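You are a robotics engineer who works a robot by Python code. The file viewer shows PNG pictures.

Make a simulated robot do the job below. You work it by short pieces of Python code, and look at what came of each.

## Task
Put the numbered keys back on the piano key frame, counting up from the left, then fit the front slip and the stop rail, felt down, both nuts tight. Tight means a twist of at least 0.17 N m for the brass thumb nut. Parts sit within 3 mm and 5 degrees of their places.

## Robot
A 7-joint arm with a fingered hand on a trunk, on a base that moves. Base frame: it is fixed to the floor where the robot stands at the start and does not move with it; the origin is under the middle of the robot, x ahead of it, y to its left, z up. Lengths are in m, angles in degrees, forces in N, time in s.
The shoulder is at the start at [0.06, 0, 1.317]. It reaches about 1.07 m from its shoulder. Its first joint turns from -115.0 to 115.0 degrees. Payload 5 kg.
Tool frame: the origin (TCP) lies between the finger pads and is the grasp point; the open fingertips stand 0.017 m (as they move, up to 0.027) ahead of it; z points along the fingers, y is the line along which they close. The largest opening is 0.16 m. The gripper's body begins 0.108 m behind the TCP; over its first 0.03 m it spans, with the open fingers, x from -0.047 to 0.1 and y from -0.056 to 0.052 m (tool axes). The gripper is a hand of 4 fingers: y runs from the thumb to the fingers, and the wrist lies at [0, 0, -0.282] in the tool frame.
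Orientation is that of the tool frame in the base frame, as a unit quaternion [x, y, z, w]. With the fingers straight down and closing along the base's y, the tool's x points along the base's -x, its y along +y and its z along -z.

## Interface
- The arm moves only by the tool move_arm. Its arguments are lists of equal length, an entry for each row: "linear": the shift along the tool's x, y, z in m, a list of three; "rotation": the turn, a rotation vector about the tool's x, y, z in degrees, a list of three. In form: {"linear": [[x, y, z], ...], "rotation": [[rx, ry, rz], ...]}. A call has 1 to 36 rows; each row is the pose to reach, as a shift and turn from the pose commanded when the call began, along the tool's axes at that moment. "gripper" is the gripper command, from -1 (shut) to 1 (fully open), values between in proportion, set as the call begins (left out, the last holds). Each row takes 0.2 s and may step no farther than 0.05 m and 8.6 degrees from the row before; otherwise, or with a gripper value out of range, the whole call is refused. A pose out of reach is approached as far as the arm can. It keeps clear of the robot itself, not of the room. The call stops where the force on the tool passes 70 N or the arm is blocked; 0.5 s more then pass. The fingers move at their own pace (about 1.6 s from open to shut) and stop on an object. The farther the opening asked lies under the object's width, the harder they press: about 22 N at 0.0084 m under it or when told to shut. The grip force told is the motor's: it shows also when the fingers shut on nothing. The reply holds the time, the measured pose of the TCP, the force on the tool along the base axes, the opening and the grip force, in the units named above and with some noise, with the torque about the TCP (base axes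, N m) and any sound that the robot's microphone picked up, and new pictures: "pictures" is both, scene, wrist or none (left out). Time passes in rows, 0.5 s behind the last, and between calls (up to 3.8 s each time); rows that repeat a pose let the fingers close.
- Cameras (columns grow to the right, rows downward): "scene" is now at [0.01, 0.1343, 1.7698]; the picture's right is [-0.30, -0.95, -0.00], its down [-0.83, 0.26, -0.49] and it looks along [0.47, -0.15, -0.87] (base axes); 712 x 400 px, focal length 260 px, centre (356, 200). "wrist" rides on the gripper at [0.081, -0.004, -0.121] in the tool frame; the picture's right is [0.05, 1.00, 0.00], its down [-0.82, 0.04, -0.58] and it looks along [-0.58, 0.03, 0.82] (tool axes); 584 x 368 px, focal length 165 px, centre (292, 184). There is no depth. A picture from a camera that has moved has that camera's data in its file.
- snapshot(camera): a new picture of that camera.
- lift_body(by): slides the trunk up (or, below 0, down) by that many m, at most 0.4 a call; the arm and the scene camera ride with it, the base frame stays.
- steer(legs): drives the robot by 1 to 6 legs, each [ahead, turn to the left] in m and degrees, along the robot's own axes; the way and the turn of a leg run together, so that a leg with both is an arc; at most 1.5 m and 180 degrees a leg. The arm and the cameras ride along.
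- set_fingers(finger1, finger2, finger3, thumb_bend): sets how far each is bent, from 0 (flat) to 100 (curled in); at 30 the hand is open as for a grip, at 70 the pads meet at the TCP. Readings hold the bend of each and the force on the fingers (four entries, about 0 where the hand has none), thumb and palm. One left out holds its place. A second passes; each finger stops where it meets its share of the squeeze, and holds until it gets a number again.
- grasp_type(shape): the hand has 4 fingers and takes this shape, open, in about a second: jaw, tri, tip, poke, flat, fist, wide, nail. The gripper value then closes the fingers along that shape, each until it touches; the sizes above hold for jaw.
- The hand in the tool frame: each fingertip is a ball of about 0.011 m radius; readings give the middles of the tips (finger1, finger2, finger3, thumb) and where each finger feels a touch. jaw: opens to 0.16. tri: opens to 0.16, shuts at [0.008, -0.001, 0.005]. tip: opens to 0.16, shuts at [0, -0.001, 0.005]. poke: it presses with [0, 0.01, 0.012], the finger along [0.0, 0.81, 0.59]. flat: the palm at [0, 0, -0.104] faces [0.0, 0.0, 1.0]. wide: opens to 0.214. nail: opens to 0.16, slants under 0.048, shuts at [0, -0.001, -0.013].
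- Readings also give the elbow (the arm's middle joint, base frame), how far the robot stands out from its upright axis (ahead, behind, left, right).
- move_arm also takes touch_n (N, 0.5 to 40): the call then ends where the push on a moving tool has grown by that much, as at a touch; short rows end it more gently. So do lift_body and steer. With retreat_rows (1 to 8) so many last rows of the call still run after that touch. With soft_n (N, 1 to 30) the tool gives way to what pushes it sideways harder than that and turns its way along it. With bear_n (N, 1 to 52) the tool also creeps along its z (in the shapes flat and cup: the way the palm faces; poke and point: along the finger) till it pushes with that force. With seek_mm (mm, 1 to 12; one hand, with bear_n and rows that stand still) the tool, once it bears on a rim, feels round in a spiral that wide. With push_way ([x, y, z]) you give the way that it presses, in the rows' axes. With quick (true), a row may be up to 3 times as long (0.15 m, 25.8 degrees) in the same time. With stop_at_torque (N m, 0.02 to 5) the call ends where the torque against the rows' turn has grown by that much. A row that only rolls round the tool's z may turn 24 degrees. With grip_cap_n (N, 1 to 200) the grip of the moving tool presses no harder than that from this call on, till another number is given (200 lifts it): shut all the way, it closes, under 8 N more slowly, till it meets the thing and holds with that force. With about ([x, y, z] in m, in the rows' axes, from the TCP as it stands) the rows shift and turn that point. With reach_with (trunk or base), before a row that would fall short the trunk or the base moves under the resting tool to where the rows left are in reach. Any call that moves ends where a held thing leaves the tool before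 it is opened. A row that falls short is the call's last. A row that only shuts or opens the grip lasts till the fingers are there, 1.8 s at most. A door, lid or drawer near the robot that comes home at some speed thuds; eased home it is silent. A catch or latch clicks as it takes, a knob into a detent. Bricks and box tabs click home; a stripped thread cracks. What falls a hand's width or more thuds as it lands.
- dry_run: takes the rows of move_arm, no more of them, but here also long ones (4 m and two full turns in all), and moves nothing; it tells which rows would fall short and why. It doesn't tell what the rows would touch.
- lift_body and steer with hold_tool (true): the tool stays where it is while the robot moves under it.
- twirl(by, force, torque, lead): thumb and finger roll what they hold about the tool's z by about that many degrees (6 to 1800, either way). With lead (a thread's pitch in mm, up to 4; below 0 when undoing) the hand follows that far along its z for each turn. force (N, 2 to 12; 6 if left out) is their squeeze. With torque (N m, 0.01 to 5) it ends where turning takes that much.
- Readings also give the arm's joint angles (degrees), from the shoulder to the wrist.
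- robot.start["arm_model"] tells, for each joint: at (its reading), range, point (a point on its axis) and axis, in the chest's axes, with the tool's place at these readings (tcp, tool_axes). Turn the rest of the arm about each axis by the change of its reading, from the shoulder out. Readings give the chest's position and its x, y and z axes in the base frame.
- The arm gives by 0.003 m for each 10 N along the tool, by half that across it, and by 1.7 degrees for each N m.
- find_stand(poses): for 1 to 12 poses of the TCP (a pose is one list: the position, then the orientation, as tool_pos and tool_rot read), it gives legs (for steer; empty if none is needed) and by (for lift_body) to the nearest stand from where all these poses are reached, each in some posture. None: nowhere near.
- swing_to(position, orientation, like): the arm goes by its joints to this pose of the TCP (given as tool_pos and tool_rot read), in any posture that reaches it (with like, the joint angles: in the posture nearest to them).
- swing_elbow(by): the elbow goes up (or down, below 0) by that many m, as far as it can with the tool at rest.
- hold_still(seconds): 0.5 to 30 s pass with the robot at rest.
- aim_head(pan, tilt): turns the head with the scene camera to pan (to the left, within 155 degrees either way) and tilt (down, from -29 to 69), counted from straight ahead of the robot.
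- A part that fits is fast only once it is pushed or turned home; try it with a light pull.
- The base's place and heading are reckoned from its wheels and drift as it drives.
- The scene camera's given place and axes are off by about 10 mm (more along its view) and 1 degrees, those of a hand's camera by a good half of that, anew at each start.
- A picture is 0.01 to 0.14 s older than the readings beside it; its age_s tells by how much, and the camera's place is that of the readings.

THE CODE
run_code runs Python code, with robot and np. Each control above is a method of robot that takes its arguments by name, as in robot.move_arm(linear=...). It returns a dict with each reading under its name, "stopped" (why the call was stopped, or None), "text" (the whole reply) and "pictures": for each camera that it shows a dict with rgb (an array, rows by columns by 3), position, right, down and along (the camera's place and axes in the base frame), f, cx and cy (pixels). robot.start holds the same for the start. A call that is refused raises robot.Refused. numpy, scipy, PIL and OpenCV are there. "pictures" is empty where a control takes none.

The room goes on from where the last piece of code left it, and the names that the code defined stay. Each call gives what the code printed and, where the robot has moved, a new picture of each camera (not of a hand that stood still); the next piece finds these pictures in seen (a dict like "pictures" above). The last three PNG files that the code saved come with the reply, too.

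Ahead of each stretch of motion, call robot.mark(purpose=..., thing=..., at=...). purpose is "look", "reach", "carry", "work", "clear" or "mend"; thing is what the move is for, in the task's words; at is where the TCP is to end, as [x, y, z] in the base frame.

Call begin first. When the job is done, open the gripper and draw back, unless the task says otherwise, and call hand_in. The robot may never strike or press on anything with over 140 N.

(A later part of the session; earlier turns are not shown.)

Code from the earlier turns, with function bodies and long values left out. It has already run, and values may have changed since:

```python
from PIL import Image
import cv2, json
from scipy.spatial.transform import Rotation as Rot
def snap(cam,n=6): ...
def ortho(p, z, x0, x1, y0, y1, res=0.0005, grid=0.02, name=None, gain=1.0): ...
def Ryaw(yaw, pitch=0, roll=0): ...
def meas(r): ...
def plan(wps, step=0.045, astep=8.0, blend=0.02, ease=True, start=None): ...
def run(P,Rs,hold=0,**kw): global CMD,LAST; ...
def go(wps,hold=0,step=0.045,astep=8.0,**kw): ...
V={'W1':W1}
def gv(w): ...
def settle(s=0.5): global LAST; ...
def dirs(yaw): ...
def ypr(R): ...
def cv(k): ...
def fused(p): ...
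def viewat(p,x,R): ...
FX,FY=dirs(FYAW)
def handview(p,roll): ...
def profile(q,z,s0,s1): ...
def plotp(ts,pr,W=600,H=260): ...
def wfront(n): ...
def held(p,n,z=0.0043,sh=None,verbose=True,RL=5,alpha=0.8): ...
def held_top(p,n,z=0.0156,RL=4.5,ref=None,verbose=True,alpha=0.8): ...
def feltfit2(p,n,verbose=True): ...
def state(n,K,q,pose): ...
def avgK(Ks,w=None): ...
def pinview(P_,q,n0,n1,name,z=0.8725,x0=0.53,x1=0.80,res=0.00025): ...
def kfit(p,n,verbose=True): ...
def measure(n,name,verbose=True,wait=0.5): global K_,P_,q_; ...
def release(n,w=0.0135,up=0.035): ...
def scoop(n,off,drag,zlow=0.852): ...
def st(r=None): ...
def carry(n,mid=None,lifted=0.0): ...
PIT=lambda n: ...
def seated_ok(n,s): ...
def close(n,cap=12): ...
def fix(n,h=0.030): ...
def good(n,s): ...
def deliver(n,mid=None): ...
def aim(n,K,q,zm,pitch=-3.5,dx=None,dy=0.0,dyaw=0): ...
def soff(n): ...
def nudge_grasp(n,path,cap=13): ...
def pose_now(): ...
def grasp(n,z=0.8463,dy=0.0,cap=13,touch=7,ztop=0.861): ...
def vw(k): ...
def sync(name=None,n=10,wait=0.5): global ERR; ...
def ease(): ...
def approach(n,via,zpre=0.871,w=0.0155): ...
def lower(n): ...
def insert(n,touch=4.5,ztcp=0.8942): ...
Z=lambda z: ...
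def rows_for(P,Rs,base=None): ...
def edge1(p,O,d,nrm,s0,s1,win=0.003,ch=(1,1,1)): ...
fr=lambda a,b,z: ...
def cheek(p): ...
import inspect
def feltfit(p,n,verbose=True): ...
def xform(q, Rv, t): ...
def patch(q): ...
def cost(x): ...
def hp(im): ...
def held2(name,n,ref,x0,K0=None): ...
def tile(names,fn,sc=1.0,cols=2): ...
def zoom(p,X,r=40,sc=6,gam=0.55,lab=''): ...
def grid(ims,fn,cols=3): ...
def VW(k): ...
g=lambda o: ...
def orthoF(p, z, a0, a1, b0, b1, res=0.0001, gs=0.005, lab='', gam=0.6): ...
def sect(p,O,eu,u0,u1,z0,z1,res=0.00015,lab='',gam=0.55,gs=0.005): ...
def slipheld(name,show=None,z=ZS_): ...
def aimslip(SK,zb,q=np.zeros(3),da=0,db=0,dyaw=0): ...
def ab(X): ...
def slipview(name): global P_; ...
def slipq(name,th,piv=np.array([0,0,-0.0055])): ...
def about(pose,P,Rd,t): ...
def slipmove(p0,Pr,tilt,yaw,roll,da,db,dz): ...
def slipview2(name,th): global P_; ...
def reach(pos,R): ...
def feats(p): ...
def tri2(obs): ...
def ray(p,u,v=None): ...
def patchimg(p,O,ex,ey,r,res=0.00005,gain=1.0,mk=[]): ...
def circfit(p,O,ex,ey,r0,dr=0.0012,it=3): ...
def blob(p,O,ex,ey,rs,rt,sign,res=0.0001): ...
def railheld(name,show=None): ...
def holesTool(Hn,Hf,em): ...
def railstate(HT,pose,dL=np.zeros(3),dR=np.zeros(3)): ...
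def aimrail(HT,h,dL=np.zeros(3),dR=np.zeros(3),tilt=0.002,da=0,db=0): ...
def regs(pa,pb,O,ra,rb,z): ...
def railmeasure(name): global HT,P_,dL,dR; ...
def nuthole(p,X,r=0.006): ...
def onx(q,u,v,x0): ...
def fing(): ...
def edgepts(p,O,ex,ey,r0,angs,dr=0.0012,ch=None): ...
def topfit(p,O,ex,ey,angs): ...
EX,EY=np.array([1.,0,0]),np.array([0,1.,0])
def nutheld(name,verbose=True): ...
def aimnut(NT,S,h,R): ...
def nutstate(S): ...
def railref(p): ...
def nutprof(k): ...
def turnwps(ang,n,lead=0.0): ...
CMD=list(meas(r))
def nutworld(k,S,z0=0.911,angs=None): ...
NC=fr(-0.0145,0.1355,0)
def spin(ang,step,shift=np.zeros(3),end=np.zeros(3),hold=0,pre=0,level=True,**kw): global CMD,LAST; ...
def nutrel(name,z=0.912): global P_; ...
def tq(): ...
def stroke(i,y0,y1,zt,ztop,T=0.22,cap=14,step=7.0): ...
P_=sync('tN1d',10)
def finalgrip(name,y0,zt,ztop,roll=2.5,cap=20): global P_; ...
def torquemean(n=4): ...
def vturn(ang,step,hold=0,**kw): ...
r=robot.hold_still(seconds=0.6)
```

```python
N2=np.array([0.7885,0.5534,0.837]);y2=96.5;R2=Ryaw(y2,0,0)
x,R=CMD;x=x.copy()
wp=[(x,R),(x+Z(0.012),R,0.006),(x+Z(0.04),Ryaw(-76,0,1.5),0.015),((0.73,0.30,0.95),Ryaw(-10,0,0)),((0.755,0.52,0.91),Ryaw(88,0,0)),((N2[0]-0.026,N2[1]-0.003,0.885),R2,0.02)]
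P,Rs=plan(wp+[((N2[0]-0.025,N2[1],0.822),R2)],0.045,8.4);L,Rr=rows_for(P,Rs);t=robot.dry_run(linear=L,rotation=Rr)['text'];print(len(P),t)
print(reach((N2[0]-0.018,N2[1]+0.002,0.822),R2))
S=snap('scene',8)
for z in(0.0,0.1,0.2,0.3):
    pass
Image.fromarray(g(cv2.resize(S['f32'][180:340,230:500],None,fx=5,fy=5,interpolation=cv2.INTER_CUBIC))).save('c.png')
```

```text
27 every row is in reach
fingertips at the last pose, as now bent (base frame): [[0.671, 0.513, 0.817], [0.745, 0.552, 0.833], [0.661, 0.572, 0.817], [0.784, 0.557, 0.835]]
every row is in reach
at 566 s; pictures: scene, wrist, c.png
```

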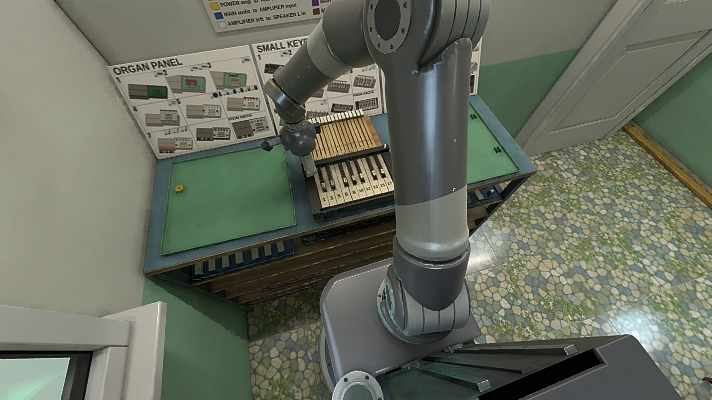

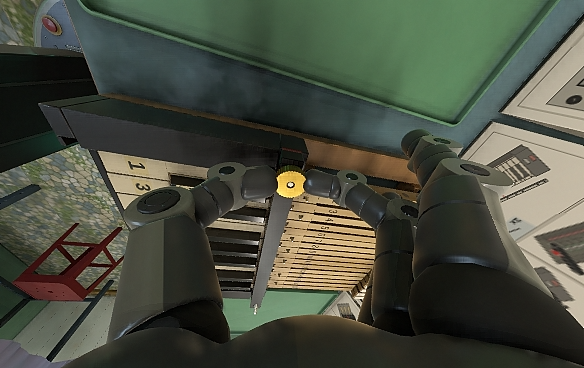

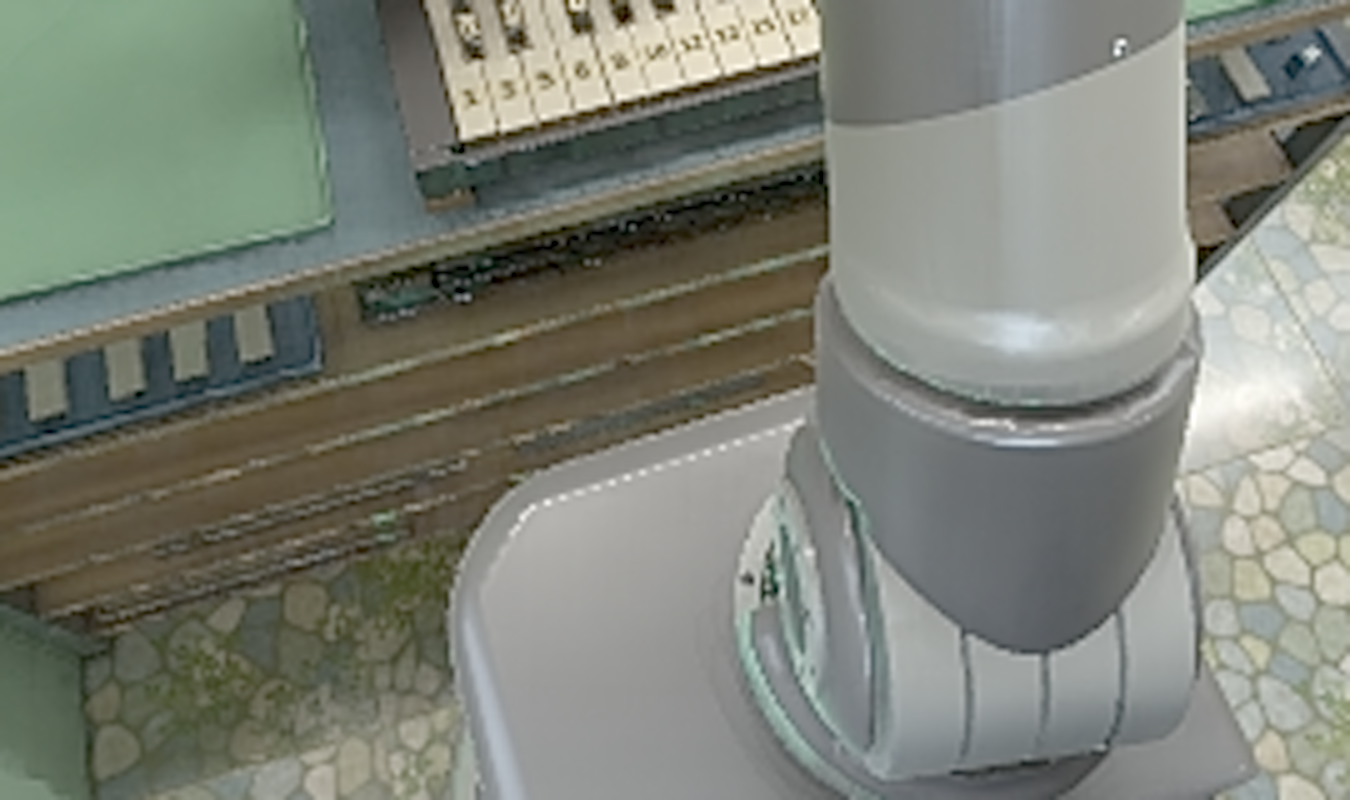

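```python
robot.mark(purpose='clear',thing='brass thumb nut',at=[float(x[0]),float(x[1]),float(x[2]+0.04)])
go([(x,R)],gripper=gv(0.034));st()
robot.mark(purpose='reach',thing='second brass thumb nut',at=[float(N2[0]),float(N2[1]),0.823])
wp=wp[1:-1]+[((N2[0]-0.024,N2[1]-0.002,0.875),R2,0.015)]
go(wp,astep=8.4);st()
r=robot.steer(legs=[[0.023,0]]);LAST=r;print(r['text']);CMD=list(meas(r))
P_=sync('preN2',12);e1,e2=dirs(y2)
X=blob(P_,N2,EX,EY,0.007,0.007,-1);print(X,topfit(P_,X,e1,e2,np.arange(0,360,5)))
ortho(P_,0.835,0.64,0.88,0.49,0.61,0.00025,0.01,'b.png',1.3)
```

```text
t 567.5 [0.716  0.1365 0.8924] [-81.9   0.1   2.5] F [-0.6, 0.4, 0.6] w 0.0351 ff [0.1, 0.0, 0.0, 0.1, 0.0, 0.1]  mean force: [0.0, -0.04, 0.14]
t 573.4 [0.7625 0.552  0.8733] [96.5  0.1 -0.1] F [0.5, 0.1, 0.0] w 0.035 ff [0.1, 0.0, 0.0, 0.0, 0.0, 0.1]  
time_s: 574.6
tool_pos: [0.7849, 0.5527, 0.8761]
tool_rot: [0.747, -0.665, 0.002, 0.0]
contact_force: [0.7, -1.0, -0.4]
wrist_torque: [0.01, -0.03, -0.04]
grip_width: 0.035
gripper_force: 0.0
shape: nail
bend: [2.0, 66.0, 3.0, 51.0]
finger forces: [0.0, 0.1, 0.1, 0.0, 0.1, 0.0]
fingertips: [[0.0295, 0.1237, -0.015], [0.0004, 0.028, -0.0118], [-0.0299, 0.1227, -0.0115], [-0.0005, -0.0303, -0.0143]]
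joint angles: [-36.9, 76.4, 42.2, 25.3, -72.8, 102.0, -164.4]
elbow: [0.5312, 0.2509, 1.1638]
trunk travel left (down, up): [-0.711, 0.279]
robot x, y, heading: [0.1784, -0.0037, 0.1]
stands out: [0.699, 0.302, 0.617, 0.345]
chest position: [0.1803, 0.0009, 1.1011]
chest axes: [[1.0, 0.0009, 0.0002], [-0.0009, 1.0, -0.0002], [-0.0002, 0.0002, 1.0]]
head pan, tilt: [-17.5, 60.6]
hand [0.7852 0.5534 0.8743] [96.53  0.13 -0.05] vs cmd [ 0.3  0.7 -1.8] [-0.11 -0.04  0.1 ]
[0.789 0.555 0.837] (array([0.789, 0.555, 0.837]), np.float64(0.012311300329836709), np.float64(0.16279804105253126))
at 575 s; pictures: scene, wrist, b.png
```

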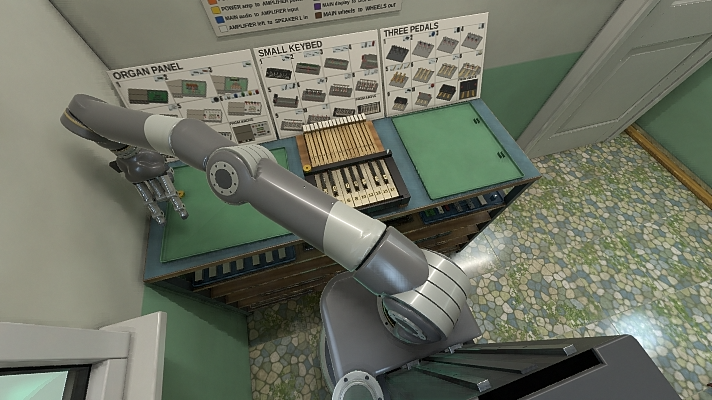

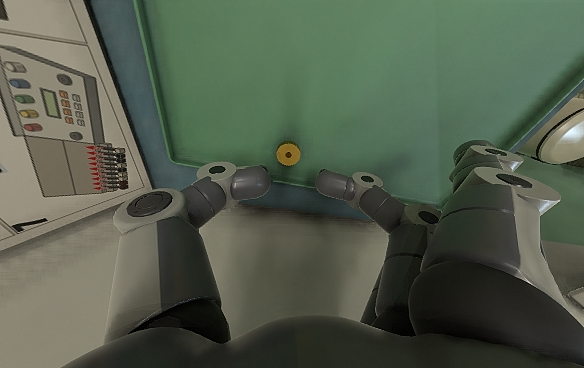

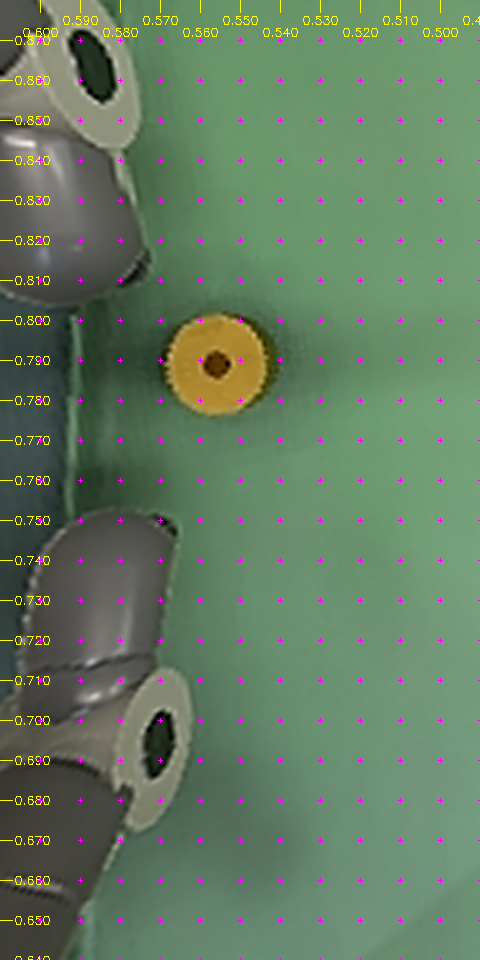

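```python
N2=X.copy();G=(N2+e2*0.0014-e1*0.0004)*[1,1,0]
go([(G+Z(0.85),R2,0.008),(G+Z(0.829),R2,0.006),(G+Z(0.8212),R2,0.0015)],touch_n=4);st();fing()
P_=sync('lowN2',10,wait=0.5);fing();X=blob(P_,N2,EX,EY,0.006,0.006,-1);O,r_,e=topfit(P_,X,e1,e2,np.arange(0,360,5));print(X,r_*2,(X-CMD[0])@e1,(X-CMD[0])@e2,LAST['bend'])
```

```text
t 578.3 [0.7878 0.5557 0.8231] [96.6  0.1 -0.1] F [-0.1, -0.4, 0.2] w 0.035 ff [0.0, 0.6, 0.1, 0.0, 0.1, 0.0]  touch: [-, [-0.0025, 0.0207, -0.0013], -, -]
['grip_width: 0.035', 'fingertips: [[0.0295, 0.1237, -0.015], [0.0004, 0.028, -0.0118], [-0.0299, 0.1227, -0.0115], [-0.0005, -0.0303, -0.0143]]', 'touch: [-, [-0.0025, 0.0207, -0.0013], -, -]']
hand [0.7875 0.5556 0.8221] [96.46  0.12 -0.02] vs cmd [-0.1  1.2  0.9] [-0.04  0.12 -0.02]
['mean force: [0.11, 0.06, 1.16]', 'grip_width: 0.035', 'fingertips: [[0.0295, 0.1237, -0.015], [-0.0004, 0.0273, -0.0117], [-0.0299, 0.1227, -0.0115], [-0.0005, -0.0303, -0.0143]]', 'touch: [-, [-0.0025, 0.0203, -0.0011], -, -]']
[0.7893 0.5551 0.837 ] 0.02462423908481382 -0.0006592688979891658 -0.0016488222760735003 [2.0, 66.0, 3.0, 51.0]
at 579 s; pictures: scene, wrist
```

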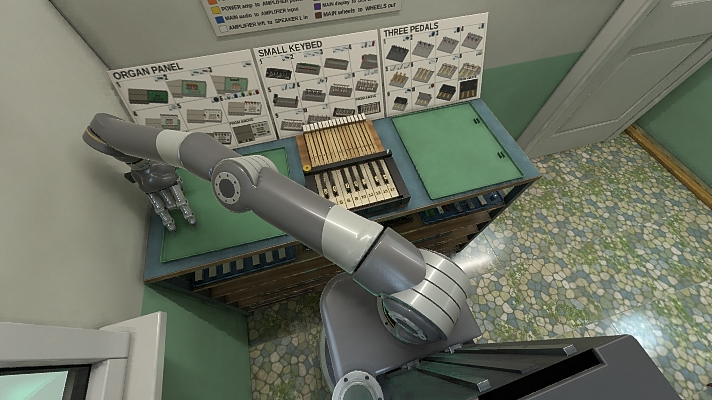

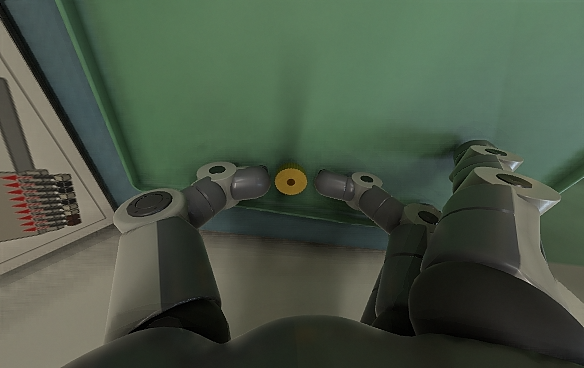

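```python
x,R=CMD;x=x.copy()
go([(x-e1*0.0006+Z(0.0002),R)],hold=3,gripper=gv(0.011),grip_cap_n=6);st();fing()
if min(LAST['finger forces'][1],LAST['finger forces'][4])<3.5: settle();st();fing()
P_=sync('gripN2',8,wait=0);Rgrip=CMD[1];NT2=nutheld('gripN2')
tc=LAST['touch'];ft=LAST['fingertips'];print(tc,ft)
if min(LAST['finger forces'][1],LAST['finger forces'][4])>3.5 and NT2[2]<-0.0125:
    robot.mark(purpose='carry',thing='second brass thumb nut',at=[0.708,-0.135,0.897])
    x,R=CMD;go([(x+Z(0.004),R,0.004),(x+Z(0.03)+[-0.002,-0.003,0],R,0.007)]);st();fing()
    P_=sync('liftN2',12);NT=nutheld('liftN2');print(ypr(Rgrip))
```

```text
t 580.3 [0.7842 0.5529 0.8242] [96.5  0.   0.9] F [-2.6, -0.4, 4.9] w 0.0196 ff [2.9, 4.0, 2.9, 0.0, 3.8, 0.0]  mean force: [-2.17, -0.06, 3.49] touch: [[0.031, 0.1131, 0.0027], [0.0011, 0.0108, -0.0127], [-0.0297, 0.1125, 0.0022], [-0.0017, -0.0124, -0.014]]
['mean force: [-2.17, -0.06, 3.49]', 'grip_width: 0.0196', 'fingertips: [[0.0307, 0.1134, -0.0063], [0.0005, 0.0196, -0.0111], [-0.0298, 0.112, -0.0056], [-0.0002, -0.0217, -0.0141]]', 'touch: [[0.031, 0.1131, 0.0027], [0.0011, 0.0108, -0.0127], [-0.0297, 0.1125, 0.0022], [-0.0017, -0.0124, -0.014]]']
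hand [0.7844 0.5536 0.8245] [96.44 -0.01  1.  ] vs cmd [-3.2 -1.4  2.2] [-0.02 -0.13  1.02]
nut top in tool [ -0.03  -0.38 -14.25] hole [ -0.06  -0.2  -14.25] 0.16
[[0.031, 0.1131, 0.0027], [0.0011, 0.0108, -0.0127], [-0.0297, 0.1125, 0.0022], [-0.0017, -0.0124, -0.014]] [[0.0307, 0.1134, -0.0063], [0.0005, 0.0196, -0.0111], [-0.0298, 0.112, -0.0056], [-0.0002, -0.0217, -0.0141]]
t 581.8 [0.7855 0.5511 0.8509] [96.3  0.2 -0.2] F [-0.5, 0.7, -0.9] w 0.0186 ff [0.0, 4.8, 0.1, 0.0, 4.8, 0.0]  touch: [-, [0.0016, 0.0105, -0.012], -, [-0.0009, -0.0125, -0.0137]]
['grip_width: 0.0186', 'fingertips: [[0.029, 0.0954, 0.0047], [0.0005, 0.0196, -0.0111], [-0.0294, 0.0942, 0.0042], [-0.0002, -0.0217, -0.0141]]', 'touch: [-, [0.0016, 0.0105, -0.012], -, [-0.0009, -0.0125, -0.0137]]']
hand [0.785  0.5513 0.8516] [96.45  0.13 -0.05] vs cmd [ 2.6  0.8 -2.9] [ 0.02  0.14 -1.05]
nut top in tool [ -0.1   -0.57 -14.08] hole [ -0.01  -0.52 -14.08] 0.14
[96.4358 -0.0131  0.9958]
at 582 s; pictures: scene, wrist
```

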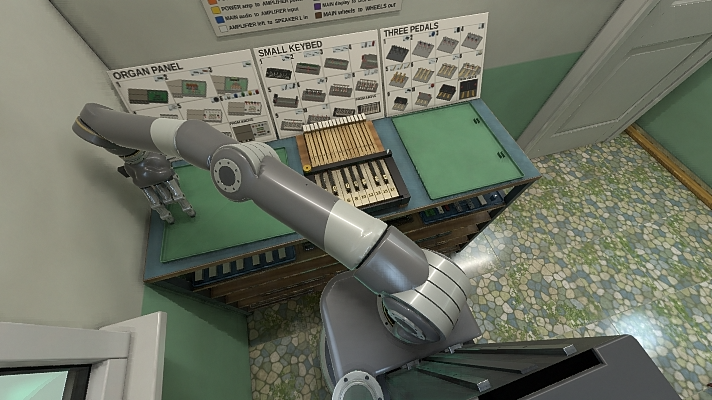

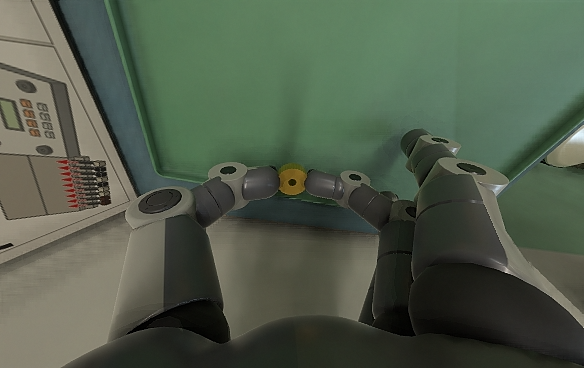

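```python
RR1=Ryaw(-50,0,1.0);x,R=CMD;STR2=np.array([0.7085,-0.1345,0.908])
T,_=aimnut(NT,STR2,0.025,RR1)
wp=[(x+[-0.004,-0.008,0.03],Ryaw(92,0,0.3),0.02),((0.765,0.46,0.935),Ryaw(72,0,0.5),0.035),((0.735,0.2,0.96),Ryaw(15,0,1)),((0.713,-0.09,0.95),Ryaw(-46,0,1),0.04),(T+[0,0.004,0.006],RR1,0.015),(T,RR1,0.005)]
P,Rs=plan(wp+[aimnut(NT,STR2,-0.012,RR1)],0.04,8);L,Rr=rows_for(P,Rs);t=robot.dry_run(linear=L,rotation=Rr)['text'];print(len(P),t)
def railrefR(p):
    return np.round(np.array([edge1(p,fr(-0.0244,-0.128,0.8965),FY,FX,-0.008,0.008,win=0.003),edge1(p,fr(-0.015,-0.1495,0.8965),FX,FY,-0.005,0.005,win=0.003)])*1000,2)
if t.startswith('every'):
    go(wp,step=0.04,astep=8);st();fing()
    P_=sync('overN2',14)
    ims=[nutprof(k).copy() for k in('liftN2','overN2')]
    for im in ims:
        c=(int((0.016+0.0016+NT[1])/0.00007),int((0.022-NT[0]+0.0003)/0.00007));cv2.circle(im,c,int(0.01234/0.00007),(255,0,255),1);cv2.circle(im,c,int(0.003/0.00007),(255,0,255),1)
    grid(ims,'a.png',2)
    grid([orthoF(P_,z,-0.035,0.005,-0.16,-0.11,res=0.00008,lab=str(z)) for z in(0.8965,0.908)],'b.png',2)
```

```text
25 every row is in reach
fingertips at the last pose, as now bent (base frame): [[0.763, -0.05, 0.891], [0.724, -0.122, 0.906], [0.8, -0.097, 0.892], [0.692, -0.149, 0.907]]
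t 587.3 [ 0.7108 -0.1352  0.9317] [-49.8   0.3   0.9] F [0.3, 1.3, -0.6] w 0.0189 ff [0.0, 5.1, 0.0, 0.0, 5.0, 0.0]  touch: [-, [0.0008, 0.01, -0.0125], -, [-0.0005, -0.012, -0.0138]]
['grip_width: 0.0189', 'fingertips: [[0.029, 0.0954, 0.0047], [0.0003, 0.0193, -0.0132], [-0.0294, 0.0942, 0.0042], [-0.0002, -0.0217, -0.0141]]', 'touch: [-, [0.0008, 0.01, -0.0125], -, [-0.0005, -0.012, -0.0138]]']
hand [ 0.7105 -0.1346  0.9317] [-49.83   0.19   0.91] vs cmd [ 1.4 -0.7 -0.6] [ 0.17  0.19 -0.09]
at 588 s; pictures: scene, wrist, a.png, b.png
```

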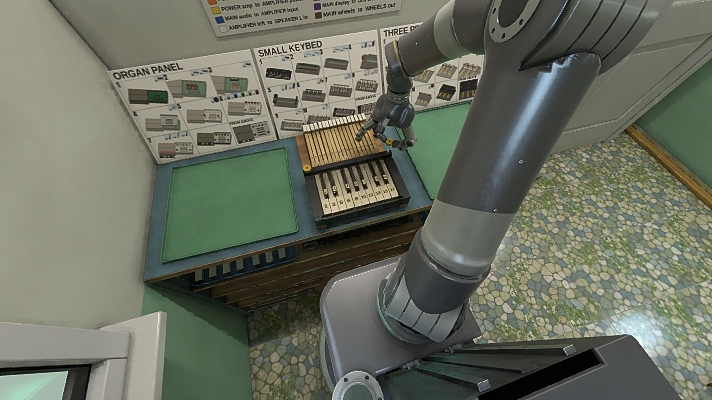

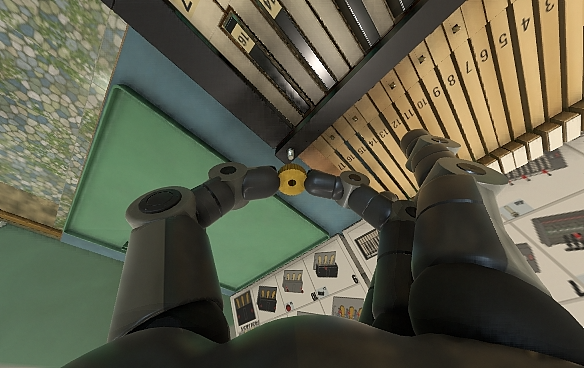

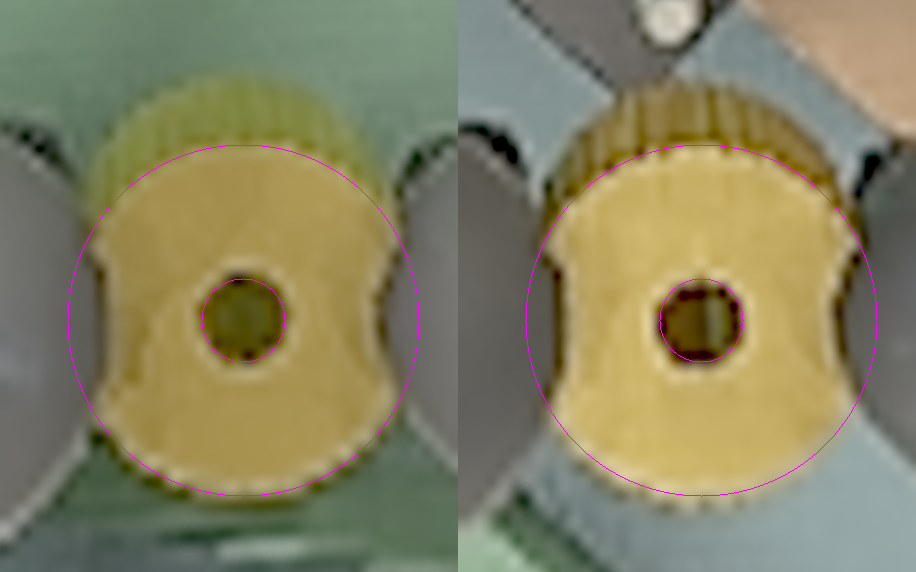

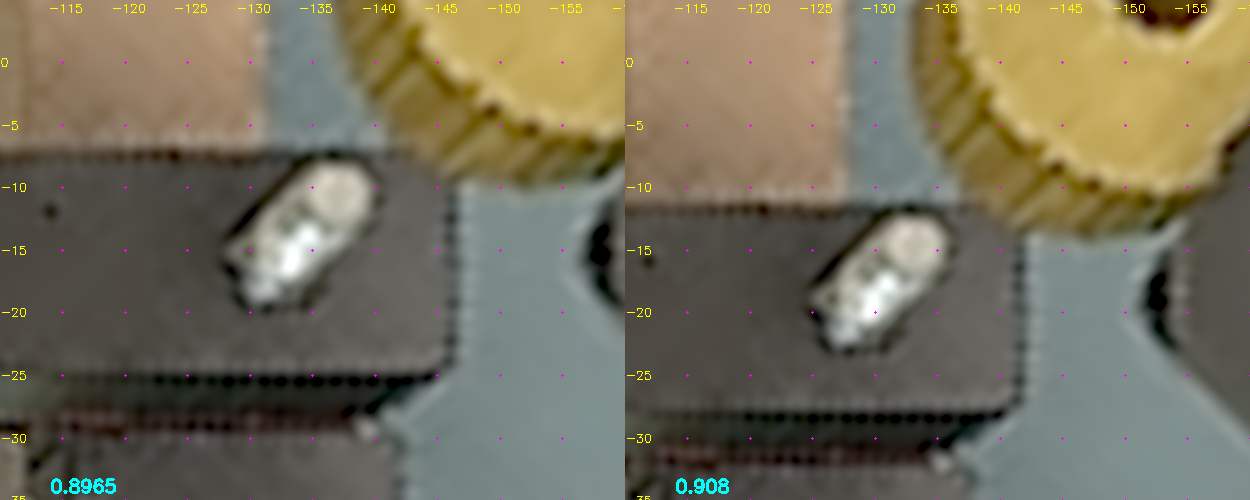

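```python
SRn=fr(-0.0150,-0.1329,0.909);nutstate(SRn);ease()
go([(*aimnut(NT,SRn,0.011,RR1),0.005),(*aimnut(NT,SRn,0.0025,RR1),0.003)]);st()
P_=sync('nearN2',12);nutstate(SRn)
def railrefR(p):
    return np.round(np.array([edge1(p,fr(-0.025,-0.118,0.8965),FY,FX,-0.008,0.008,win=0.002),edge1(p,fr(-0.007,-0.105,0.8965),FY,FX,-0.008,0.008,win=0.002)])*1000,2)
print(railrefR(vw('overN2')),railrefR(P_))
pa=vw('overN2')
print(regs(pa,P_,fr(-0.055,-0.120,0),0.02,0.012,0.880),regs(pa,P_,fr(0.02,-0.07,0),0.015,0.025,0.873))
grid([orthoF(p,0.8965,-0.05,0.01,-0.155,-0.10,res=0.00009) for p in(pa,P_)],'b.png',2)
```

```text
nut bottom - stud top (a,b,z mm) [ 2.44 -1.84 23.44]
t 589.3 [ 0.7076 -0.134   0.91  ] [-50.2  -0.3   1. ] F [-0.2, -0.2, -0.1] w 0.0189 ff [0.1, 5.0, 0.0, 0.1, 5.1, 0.0]  touch: [-, [0.0014, 0.0102, -0.0123], -, [-0.0015, -0.0117, -0.0139]]
hand [ 0.7079 -0.1337  0.9099] [-50.25  -0.23   1.13] vs cmd [-0.2 -1.  -0.9] [-0.25 -0.23  0.13]
nut bottom - stud top (a,b,z mm) [-0.25 -0.97  1.62]
[0.36 0.25] [-0.23 -0.17]
(array([0.5226, 0.127 ]), np.float64(0.44047057323528604)) (array([-0.1947,  0.212 ]), np.float64(0.15589390615754153))
at 590 s; pictures: scene, wrist, b.png
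```

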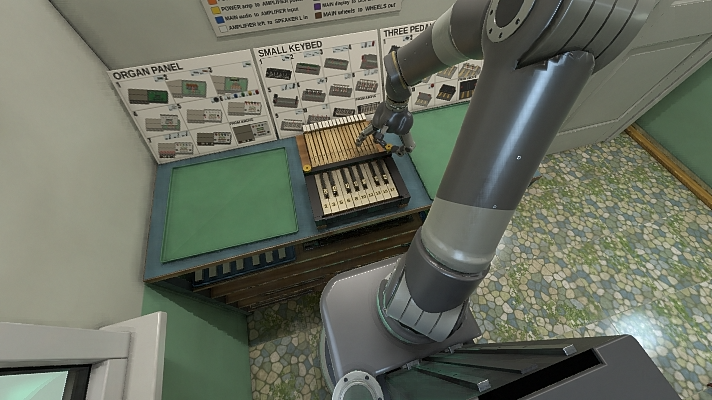

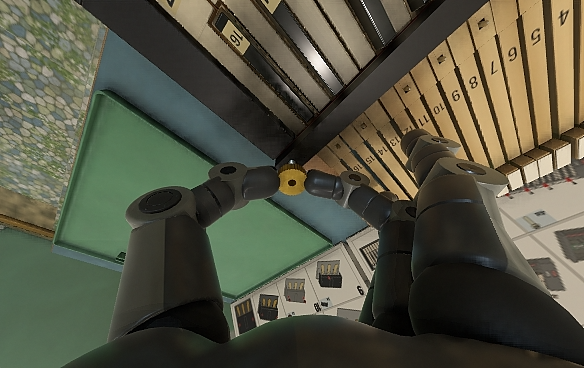

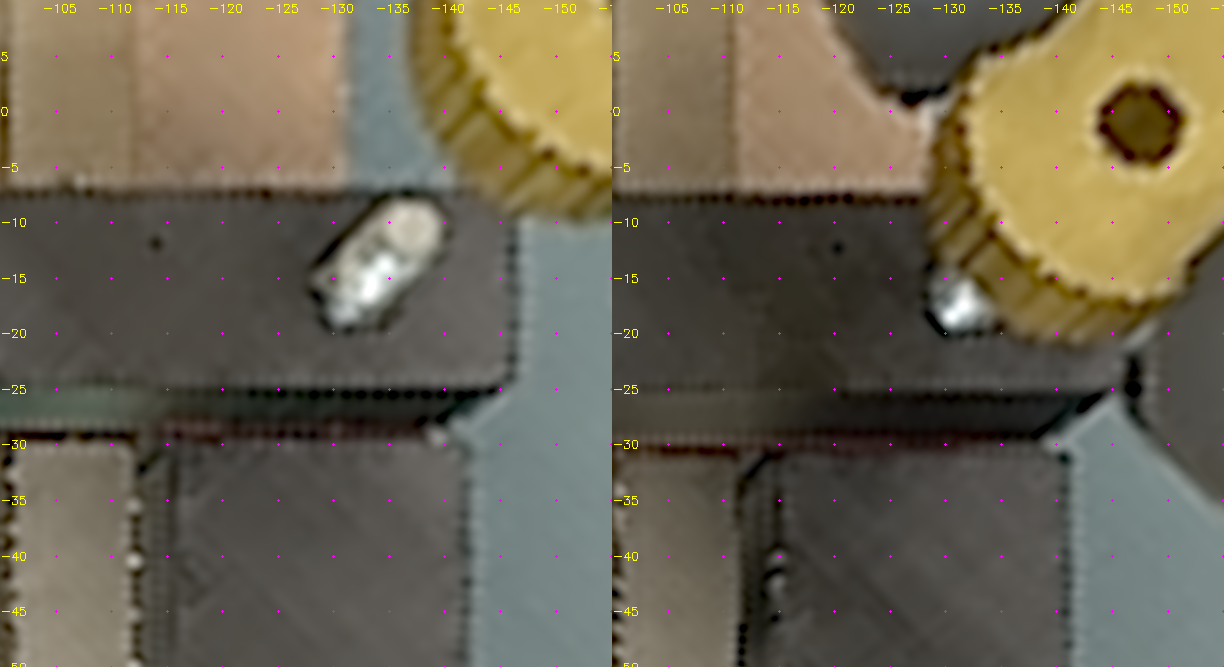

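```python
SRn=fr(-0.0154,-0.1327,0.909);ease()
go([(*aimnut(NT,SRn,0.001,RR1),0.002),(*aimnut(NT,SRn,-0.004,RR1),0.0015)],touch_n=4);st();fing()
P_=sync('onN2',8,wait=0);nutstate(SRn)
robot.mark(purpose='work',thing='second brass thumb nut',at=[float(CMD[0][0]),float(CMD[0][1]),0.895])
w=[tuple(CMD)]*2+turnwps(36,6)
run([a for a,b in w],[b for a,b in w],hold=1,bear_n=3);st();fing();tq()
P_=sync('onN2b',12,wait=0);nutstate(SRn)
ims=[nutprof(k).copy() for k in('onN2','onN2b')]
for im in ims:
    c=(int((0.016+0.0016+NT[1])/0.00007),int((0.022-NT[0]+0.0003)/0.00007));cv2.circle(im,c,int(0.01234/0.00007),(255,0,255),1);cv2.circle(im,c,int(0.003/0.00007),(255,0,255),1)
grid(ims,'a.png',2)
```

```text
t 590.9 [ 0.7077 -0.1327  0.904 ] [-49.7   0.3   0.9] F [-0.2, -0.1, 0.5] w 0.019 ff [0.0, 5.5, 0.0, 0.1, 5.3, 0.0]  touch: [-, [0.0008, 0.0096, -0.0134], -, [-0.0014, -0.012, -0.0134]]
['grip_width: 0.019', 'fingertips: [[0.029, 0.0954, 0.0047], [0.0003, 0.0193, -0.0132], [-0.0294, 0.0942, 0.0042], [-0.0001, -0.0232, -0.0145]]', 'touch: [-, [0.0008, 0.0096, -0.0134], -, [-0.0014, -0.012, -0.0134]]']
hand [ 0.7077 -0.1329  0.9032] [-49.74   0.19   0.92] vs cmd [-0.1 -0.4 -1. ] [ 0.26  0.19 -0.08]
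nut bottom - stud top (a,b,z mm) [-0.02 -0.39 -5.  ]
t 593.1 [ 0.7086 -0.1323  0.8978] [-85.9   0.3   0.8] F [3.1, 1.3, 1.7] w 0.0195 ff [0.1, 6.6, 0.0, 0.1, 3.8, 0.1]  touch: [-, [0.0003, 0.0111, -0.0129], -, [-0.0007, -0.0125, -0.014]]
['grip_width: 0.0195', 'fingertips: [[0.029, 0.0954, 0.0047], [0.0003, 0.0193, -0.0132], [-0.0294, 0.0942, 0.0042], [-0.0003, -0.0218, -0.0143]]', 'touch: [-, [0.0003, 0.0111, -0.0129], -, [-0.0007, -0.0125, -0.014]]']
torque [0.03, 0.04, 0.01] bend [27.0, 72.0, 27.0, 56.0]
hand [ 0.7081 -0.1325  0.8973] [-85.97   0.23   0.81] vs cmd [-0.5 -0.2 -0.5] [-0.03 -0.06 -0.02]
nut bottom - stud top (a,b,z mm) [  0.13   0.47 -10.93]
at 593 s; pictures: scene, wrist, a.png
```

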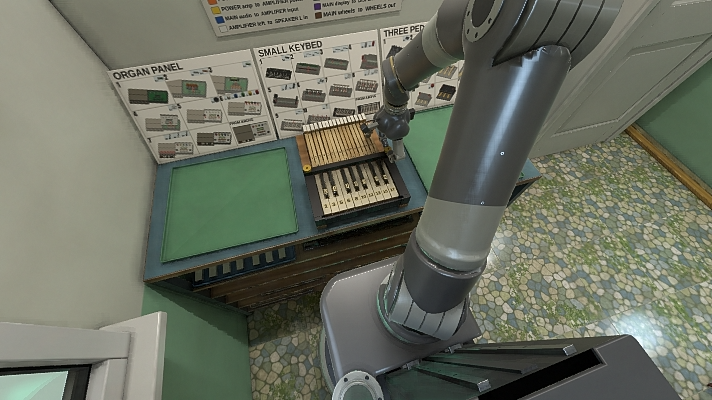

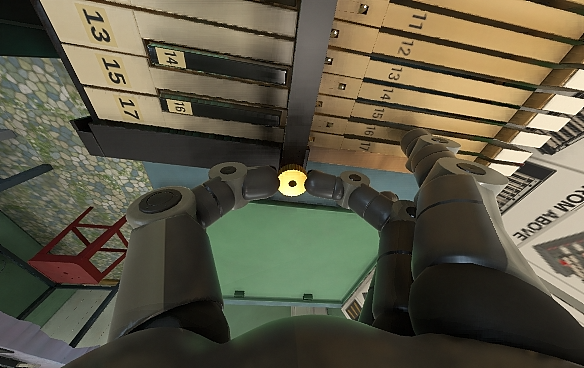

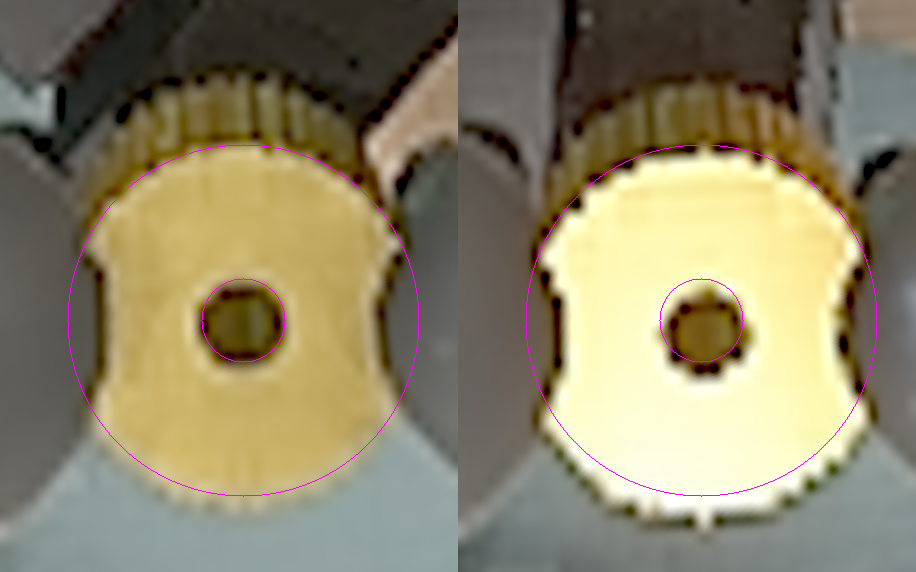

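```python
NC=fr(-0.0150,-0.1324,0);NP=np.array([0,-0.0013,0])
def yawu(): y=ypr(CMD[1])[0];return y-360 if y>60 else y
x,R=CMD;Pn=x+R.apply(NT)
w=[about((x,R),Pn,Rot.from_rotvec([0,0,-136*k/17],degrees=True),Z(-0.0003*k/17)) for k in range(1,18)]
run([a for a,b in w],[b for a,b in w],stop_at_torque=0.15);st();tq()
def stroke(i,y0,y1,zt,ztop,T=0.15,cap=14,step=12.0):
    global NC
    x,R=CMD;sh=NC-(x+R.apply(NP));sh[2]=zt+0.0003-x[2]
    spin(-(y0-yawu()),22,shift=sh,pre=1,gripper=gv(0.029));st()
    global P_
    P_=sync('re%s'%i,10);e1,e2=dirs(yawu())
    O,r,e=topfit(P_,[NC[0],NC[1],ztop],e1,e2,np.r_[np.arange(-60,61,5),np.arange(120,241,5)]);d=O-CMD[0]-CMD[1].apply(NP);d[2]=0
    print('  nut at',np.round(ab(O)*1000,1),'dia',round(r*2000,2),round(e,2),'vs pinch',np.round([d@e1*1000,d@e2*1000],2))
    if np.linalg.norm(d)>0.004: print('CHECK');return None
    if e>0.45: d=d*0
    x,R=CMD;R=Ryaw(yawu(),0,0);d=d-e1*0.0006
    go([(x+d*0.6+Z((zt-x[2])*0.6),R)],hold=2,gripper=gv(0.008),grip_cap_n=cap)
    if min(LAST['finger forces'][1],LAST['finger forces'][4])<7: settle()
    st()
    if min(LAST['finger forces'][1],LAST['finger forces'][4])<7: print('CHECK');return None
    r=spin(yawu()-y1,step,stop_at_torque=T);st();tq();print([l for l in r['text'].split('\n') if l.startswith(('sound','heard'))])
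    return bool(r['stopped'])
res=bool(LAST['stopped']);i=0
while res is False and i<2:
    res=stroke('N2_%d'%i,-50,-222,0.8967,0.9120-0.00048*i);i+=1
P_=sync('tN2a',10,wait=0)
Image.fromarray(cv2.resize(g(V['tN2a']['f32'][140:220,230:360]),None,fx=10,fy=10,interpolation=cv2.INTER_CUBIC)).save('a.png')
```

```text
t 596.8 [ 0.7066 -0.1347  0.8984] [137.9   0.5   0.3] F [-0.6, 1.2, 0.3] w 0.019 ff [0.0, 5.2, 0.0, 0.0, 5.5, 0.0]  touch: [-, [-0.0005, 0.0106, -0.0135], -, [0.0001, -0.0116, -0.0145]]
torque [-0.03, -0.04, 0.04] bend [27.0, 72.0, 27.0, 56.0]
t 599.2 [ 0.7092 -0.1325  0.8957] [-49.8  -0.1   0.2] F [-0.6, -0.5, 0.1] w 0.0295 ff [0.0, 0.0, 0.0, 0.0, 0.1, 0.1]  
hand [ 0.709  -0.1321  0.8961] [-50.05  -0.02   0.2 ] vs cmd [ 0.4 -0.1 -0.9] [-0.05 -0.02  0.2 ]
  nut at [ -14.2 -133.1  912. ] dia 24.74 0.13 vs pinch [ 0.73 -0.05]
t 600.7 [ 0.7097 -0.1321  0.896 ] [-50.1   0.    0.1] F [0.2, 0.5, 0.3] w 0.0179 ff [0.0, 10.0, 0.0, 0.0, 10.0, 0.0]  mean force: [-0.17, -0.54, -0.03] touch: [-, [-0.0011, 0.01, -0.0117], -, [0.0015, -0.0126, -0.0145]]
t 604.1 [ 0.7071 -0.1341  0.8955] [137.7   0.    0. ] F [-3.7, 1.5, 0.8] w 0.0164 ff [0.0, 12.3, 0.1, 0.0, 11.5, 0.1]  touch: [-, [-0.0017, 0.0108, -0.0123], -, [0.0002, -0.0125, -0.0145]]
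torque [-0.03, -0.02, -0.02] bend [27.0, 72.0, 27.0, 55.0]
[]
t 607.3 [ 0.7075 -0.1331  0.8974] [-49.7  -0.3   0.1] F [-0.1, 0.6, -0.2] w 0.029 ff [0.0, 0.1, 0.0, 0.1, 0.1, 0.0]  
hand [ 0.7075 -0.1336  0.8974] [-49.81  -0.29   0.03] vs cmd [-1.1 -1.5  0.4] [ 0.19 -0.29  0.03]
  nut at [ -15.2 -133.1  911.5] dia 24.71 0.11 vs pinch [-0.04  1.26]
t 609.4 [ 0.7075 -0.1324  0.8972] [-49.8   0.2  -0.2] F [0.5, -0.9, 0.7] w 0.0189 ff [0.0, 4.8, 0.1, 0.1, 5.3, 0.1]  mean force: [-0.31, -0.76, -0.48] touch: [-, [-0.002, 0.0109, -0.0111], -, [0.002, -0.0131, -0.0139]]
CHECK
hand [ 0.7079 -0.1325  0.8972] [-49.82   0.15  -0.21] vs cmd [0.1 0.3 0.3] [-0.    0.15 -0.21]
at 609 s; pictures: scene, wrist, a.png
```

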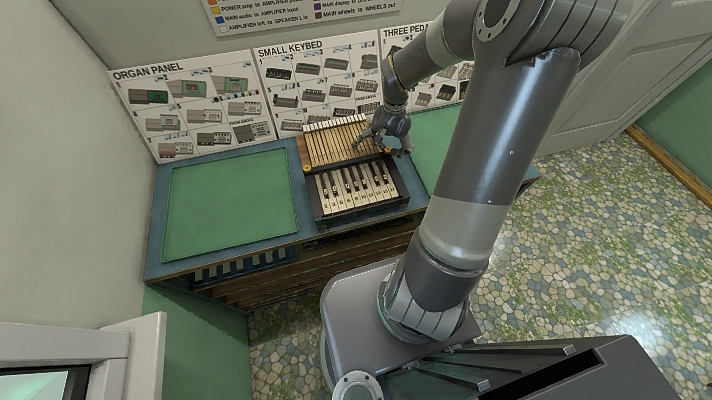

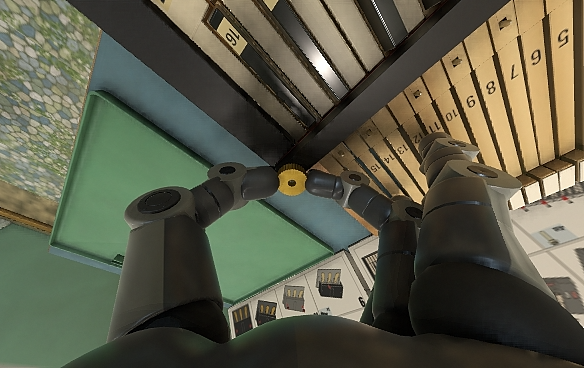

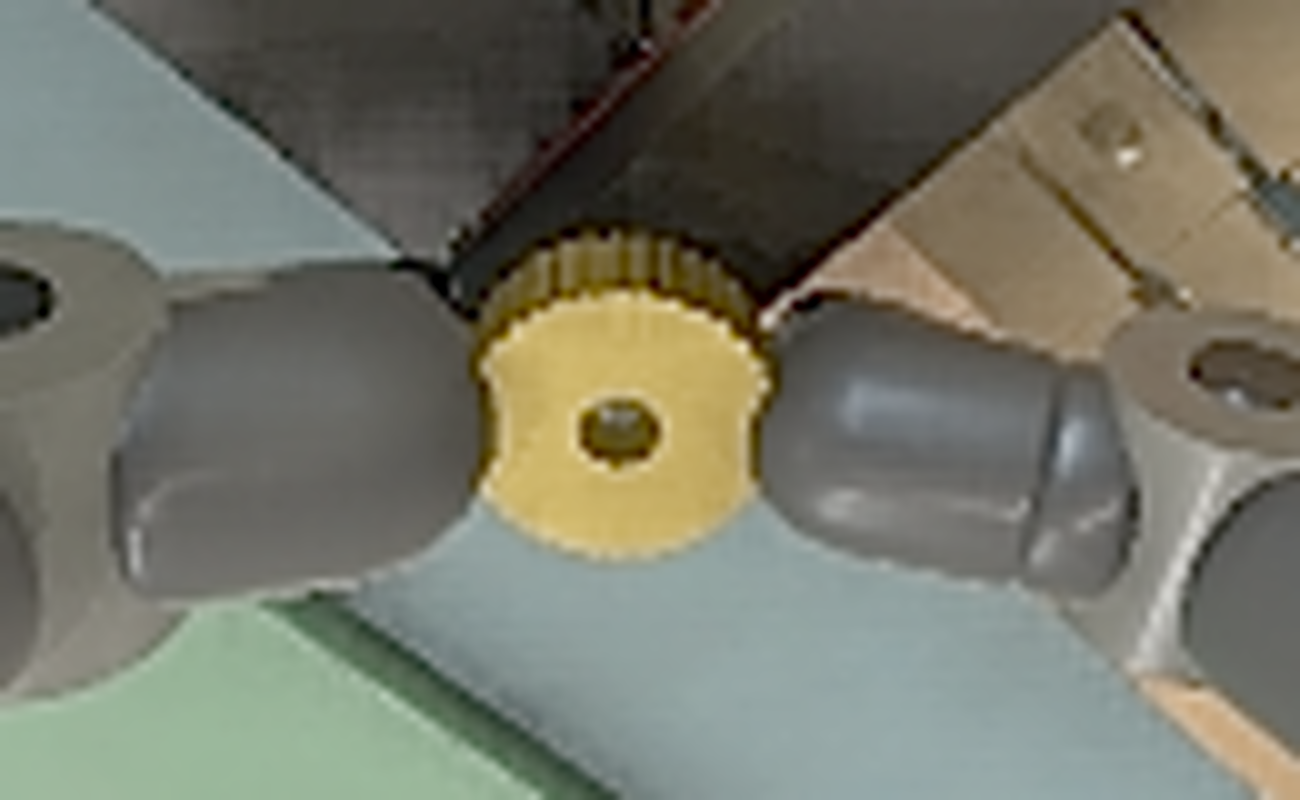

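```python
src=inspect.getsource(stroke).replace('<7','<3');exec(src)
r=spin(172,12,stop_at_torque=0.15);st();tq();res=bool(r['stopped']);i=2
while res is False and i<7:
    res=stroke('N2_%d'%i,-50,-222,0.8965 if i<4 else 0.8958,0.9120-0.00048*i);i+=1
P_=sync('tN2b',10,wait=0);fing()
Image.fromarray(cv2.resize(g(V['tN2b']['f32'][140:220,230:360]),None,fx=10,fy=10,interpolation=cv2.INTER_CUBIC)).save('a.png')
```

```text
t 612.9 [ 0.7068 -0.1329  0.8969] [138.1   0.   -0.3] F [0.5, 0.0, 0.7] w 0.017 ff [0.1, 11.7, 0.1, 0.0, 11.1, 0.0]  touch: [-, [-0.0019, 0.0107, -0.012], -, [0.0017, -0.012, -0.0145]]
torque [0.01, -0.02, -0.01] bend [27.0, 71.0, 27.0, 56.0]
t 616.2 [ 0.709  -0.1313  0.8975] [-49.7   0.    0.1] F [-0.8, -0.3, 0.3] w 0.0294 ff [0.1, 0.1, 0.0, 0.0, 0.0, 0.1]  
hand [ 0.7088 -0.132   0.8973] [-50.1   -0.05   0.03] vs cmd [0.2 0.  0.5] [-0.1  -0.05  0.03]
  nut at [ -14.4 -133.5  911. ] dia 24.8 0.18 vs pinch [ 1.11 -0.5 ]
t 617.7 [ 0.7072 -0.1318  0.8962] [-50.1  -0.1   0. ] F [-2.8, -1.4, 0.5] w 0.0206 ff [0.0, 8.5, 0.0, 0.1, 11.4, 0.0]  mean force: [-1.61, -1.19, 0.46] touch: [-, [-0.0018, 0.0107, -0.0143], -, [0.0008, -0.013, -0.0133]]
t 621.1 [ 0.7078 -0.1328  0.8965] [137.8   0.   -0.3] F [0.4, 0.2, 0.4] w 0.0191 ff [0.0, 10.0, 0.1, 0.0, 10.5, 0.0]  touch: [-, [-0.002, 0.0108, -0.0128], -, [0.0015, -0.0118, -0.0139]]
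torque [-0.04, 0.0, 0.01] bend [26.0, 72.0, 27.0, 56.0]
[]
t 624.3 [ 0.7086 -0.1315  0.8968] [-49.8  -0.2   0.2] F [0.6, 0.1, -0.2] w 0.029 ff [0.1, 0.0, 0.0, 0.0, 0.0, 0.1]  
hand [ 0.7088 -0.1311  0.897 ] [-50.18  -0.06   0.33] vs cmd [0.2 1.  0.2] [-0.18 -0.06  0.33]
  nut at [ -14.7 -133.4  910.6] dia 24.92 0.11 vs pinch [ 1.6  -1.21]
t 625.9 [ 0.7078 -0.1331  0.8971] [-50.2   0.1  -0.3] F [-2.4, -1.2, -0.1] w 0.0209 ff [0.1, 8.7, 0.2, 0.1, 10.2, 0.0]  mean force: [-0.92, -0.67, -0.07] touch: [-, [0.0003, 0.0105, -0.0142], -, [0.0012, -0.0125, -0.0143]]
t 629.3 [ 0.7069 -0.1332  0.8972] [137.8  -0.1  -0.1] F [1.9, 2.2, 0.5] w 0.0191 ff [0.0, 11.7, 0.0, 0.0, 13.4, 0.0]  touch: [-, [-0.0023, 0.0116, -0.0125], -, [0.001, -0.0132, -0.0131]]
torque [-0.04, 0.04, -0.01] bend [26.0, 71.0, 16.0, 55.0]
[]
t 632.4 [ 0.7079 -0.1326  0.8948] [-49.5   0.1  -0.2] F [0.6, -0.3, 0.8] w 0.0298 ff [0.1, 0.0, 0.0, 0.0, 0.1, 0.0]  
hand [ 0.7082 -0.1322  0.8947] [-50.06   0.15  -0.06] vs cmd [-0.4 -0.2 -1.4] [-0.06  0.15 -0.06]
  nut at [ -15.  -133.3  910.1] dia 24.61 0.18 vs pinch [ 0.76 -0.14]
t 633.9 [ 0.7075 -0.1313  0.8956] [-50.1   0.2   0.1] F [0.1, 0.4, -0.1] w 0.0197 ff [0.1, 10.3, 0.1, 0.0, 10.1, 0.0]  mean force: [-0.2, -0.01, -0.08] touch: [-, [0.0013, 0.0102, -0.013], -, [-0.0021, -0.0138, -0.0136]]
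t 637.3 [ 0.7064 -0.1334  0.895 ] [137.9  -0.   -0.1] F [-1.3, 0.4, 0.6] w 0.017 ff [0.0, 11.4, 0.0, 0.0, 10.9, 0.0]  touch: [-, [0.0008, 0.0105, -0.0132], -, [-0.0009, -0.0129, -0.0138]]
torque [-0.01, 0.01, 0.01] bend [18.0, 72.0, 27.0, 55.0]
[]
t 640.5 [ 0.708  -0.1324  0.8963] [-49.6  -0.2  -0.1] F [0.9, 0.4, -0.4] w 0.0291 ff [0.0, 0.0, 0.0, 0.1, 0.1, 0.0]  
hand [ 0.7091 -0.1317  0.8961] [-49.68  -0.09  -0.03] vs cmd [0.5 0.3 0. ] [ 0.32 -0.09 -0.03]
  nut at [ -14.2 -133.6  909.6] dia 24.69 0.16 vs pinch [ 1.26 -0.77]
t 642.1 [ 0.7091 -0.1316  0.896 ] [-49.6  -0.   -0.1] F [-2.7, -0.6, 0.4] w 0.0193 ff [0.0, 8.7, 0.0, 0.0, 10.6, 0.1]  mean force: [-1.32, -0.59, 0.31] touch: [-, [-0.0012, 0.0102, -0.0145], -, [0.0005, -0.0126, -0.0139]]
t 645.6 [ 0.7065 -0.1342  0.8965] [137.7  -0.2   0.2] F [2.8, 2.8, 0.4] w 0.0183 ff [0.0, 9.5, 0.1, 0.0, 13.0, 0.0]  touch: [-, [0.0, 0.0103, -0.0135], -, [0.0012, -0.0129, -0.0131]]
torque [0.0, 0.02, 0.02] bend [15.0, 72.0, 15.0, 55.0]
[]
t 648.9 [ 0.7095 -0.1332  0.8966] [-49.8  -0.2  -0.2] F [-0.7, -1.3, 0.0] w 0.0289 ff [0.1, 0.0, 0.1, 0.0, 0.0, 0.1]  
hand [ 0.7088 -0.1336  0.8969] [-50.17  -0.2   -0.15] vs cmd [ 0.3 -1.6  0.8] [-0.17 -0.2  -0.15]
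  nut at [ -14.7 -133.5  909.1] dia 24.7 0.1 vs pinch [-0.4   0.31]
t 650.5 [ 0.7078 -0.133   0.8961] [-50.2   0.5   0. ] F [0.8, 0.3, -0.2] w 0.018 ff [0.0, 10.8, 0.0, 0.2, 10.5, 0.0]  mean force: [1.16, -0.19, 0.15] touch: [-, [-0.001, 0.0097, -0.0125], -, [0.0024, -0.0135, -0.0133]]
t 653.9 [ 0.7076 -0.1328  0.8952] [138.1  -0.1  -0.1] F [0.0, -0.3, 0.2] w 0.0168 ff [0.0, 11.7, 0.0, 0.0, 11.7, 0.0]  touch: [-, [-0.001, 0.0107, -0.012], -, [0.0008, -0.012, -0.0128]]
torque [0.01, -0.01, 0.02] bend [16.0, 72.0, 26.0, 56.0]
[]
hand [ 0.7074 -0.1335  0.8958] [138.    -0.2   -0.01] vs cmd [ 0.7  1.3 -0.5] [-0.   -0.2  -0.01]
['grip_width: 0.0168', 'fingertips: [[0.0296, 0.1062, -0.0003], [0.0002, 0.0179, -0.0117], [-0.0296, 0.0957, 0.0032], [-0.0002, -0.0222, -0.0139]]', 'touch: [-, [-0.001, 0.0107, -0.012], -, [0.0008, -0.012, -0.0128]]']
at 654 s; pictures: scene, wrist, a.png
```

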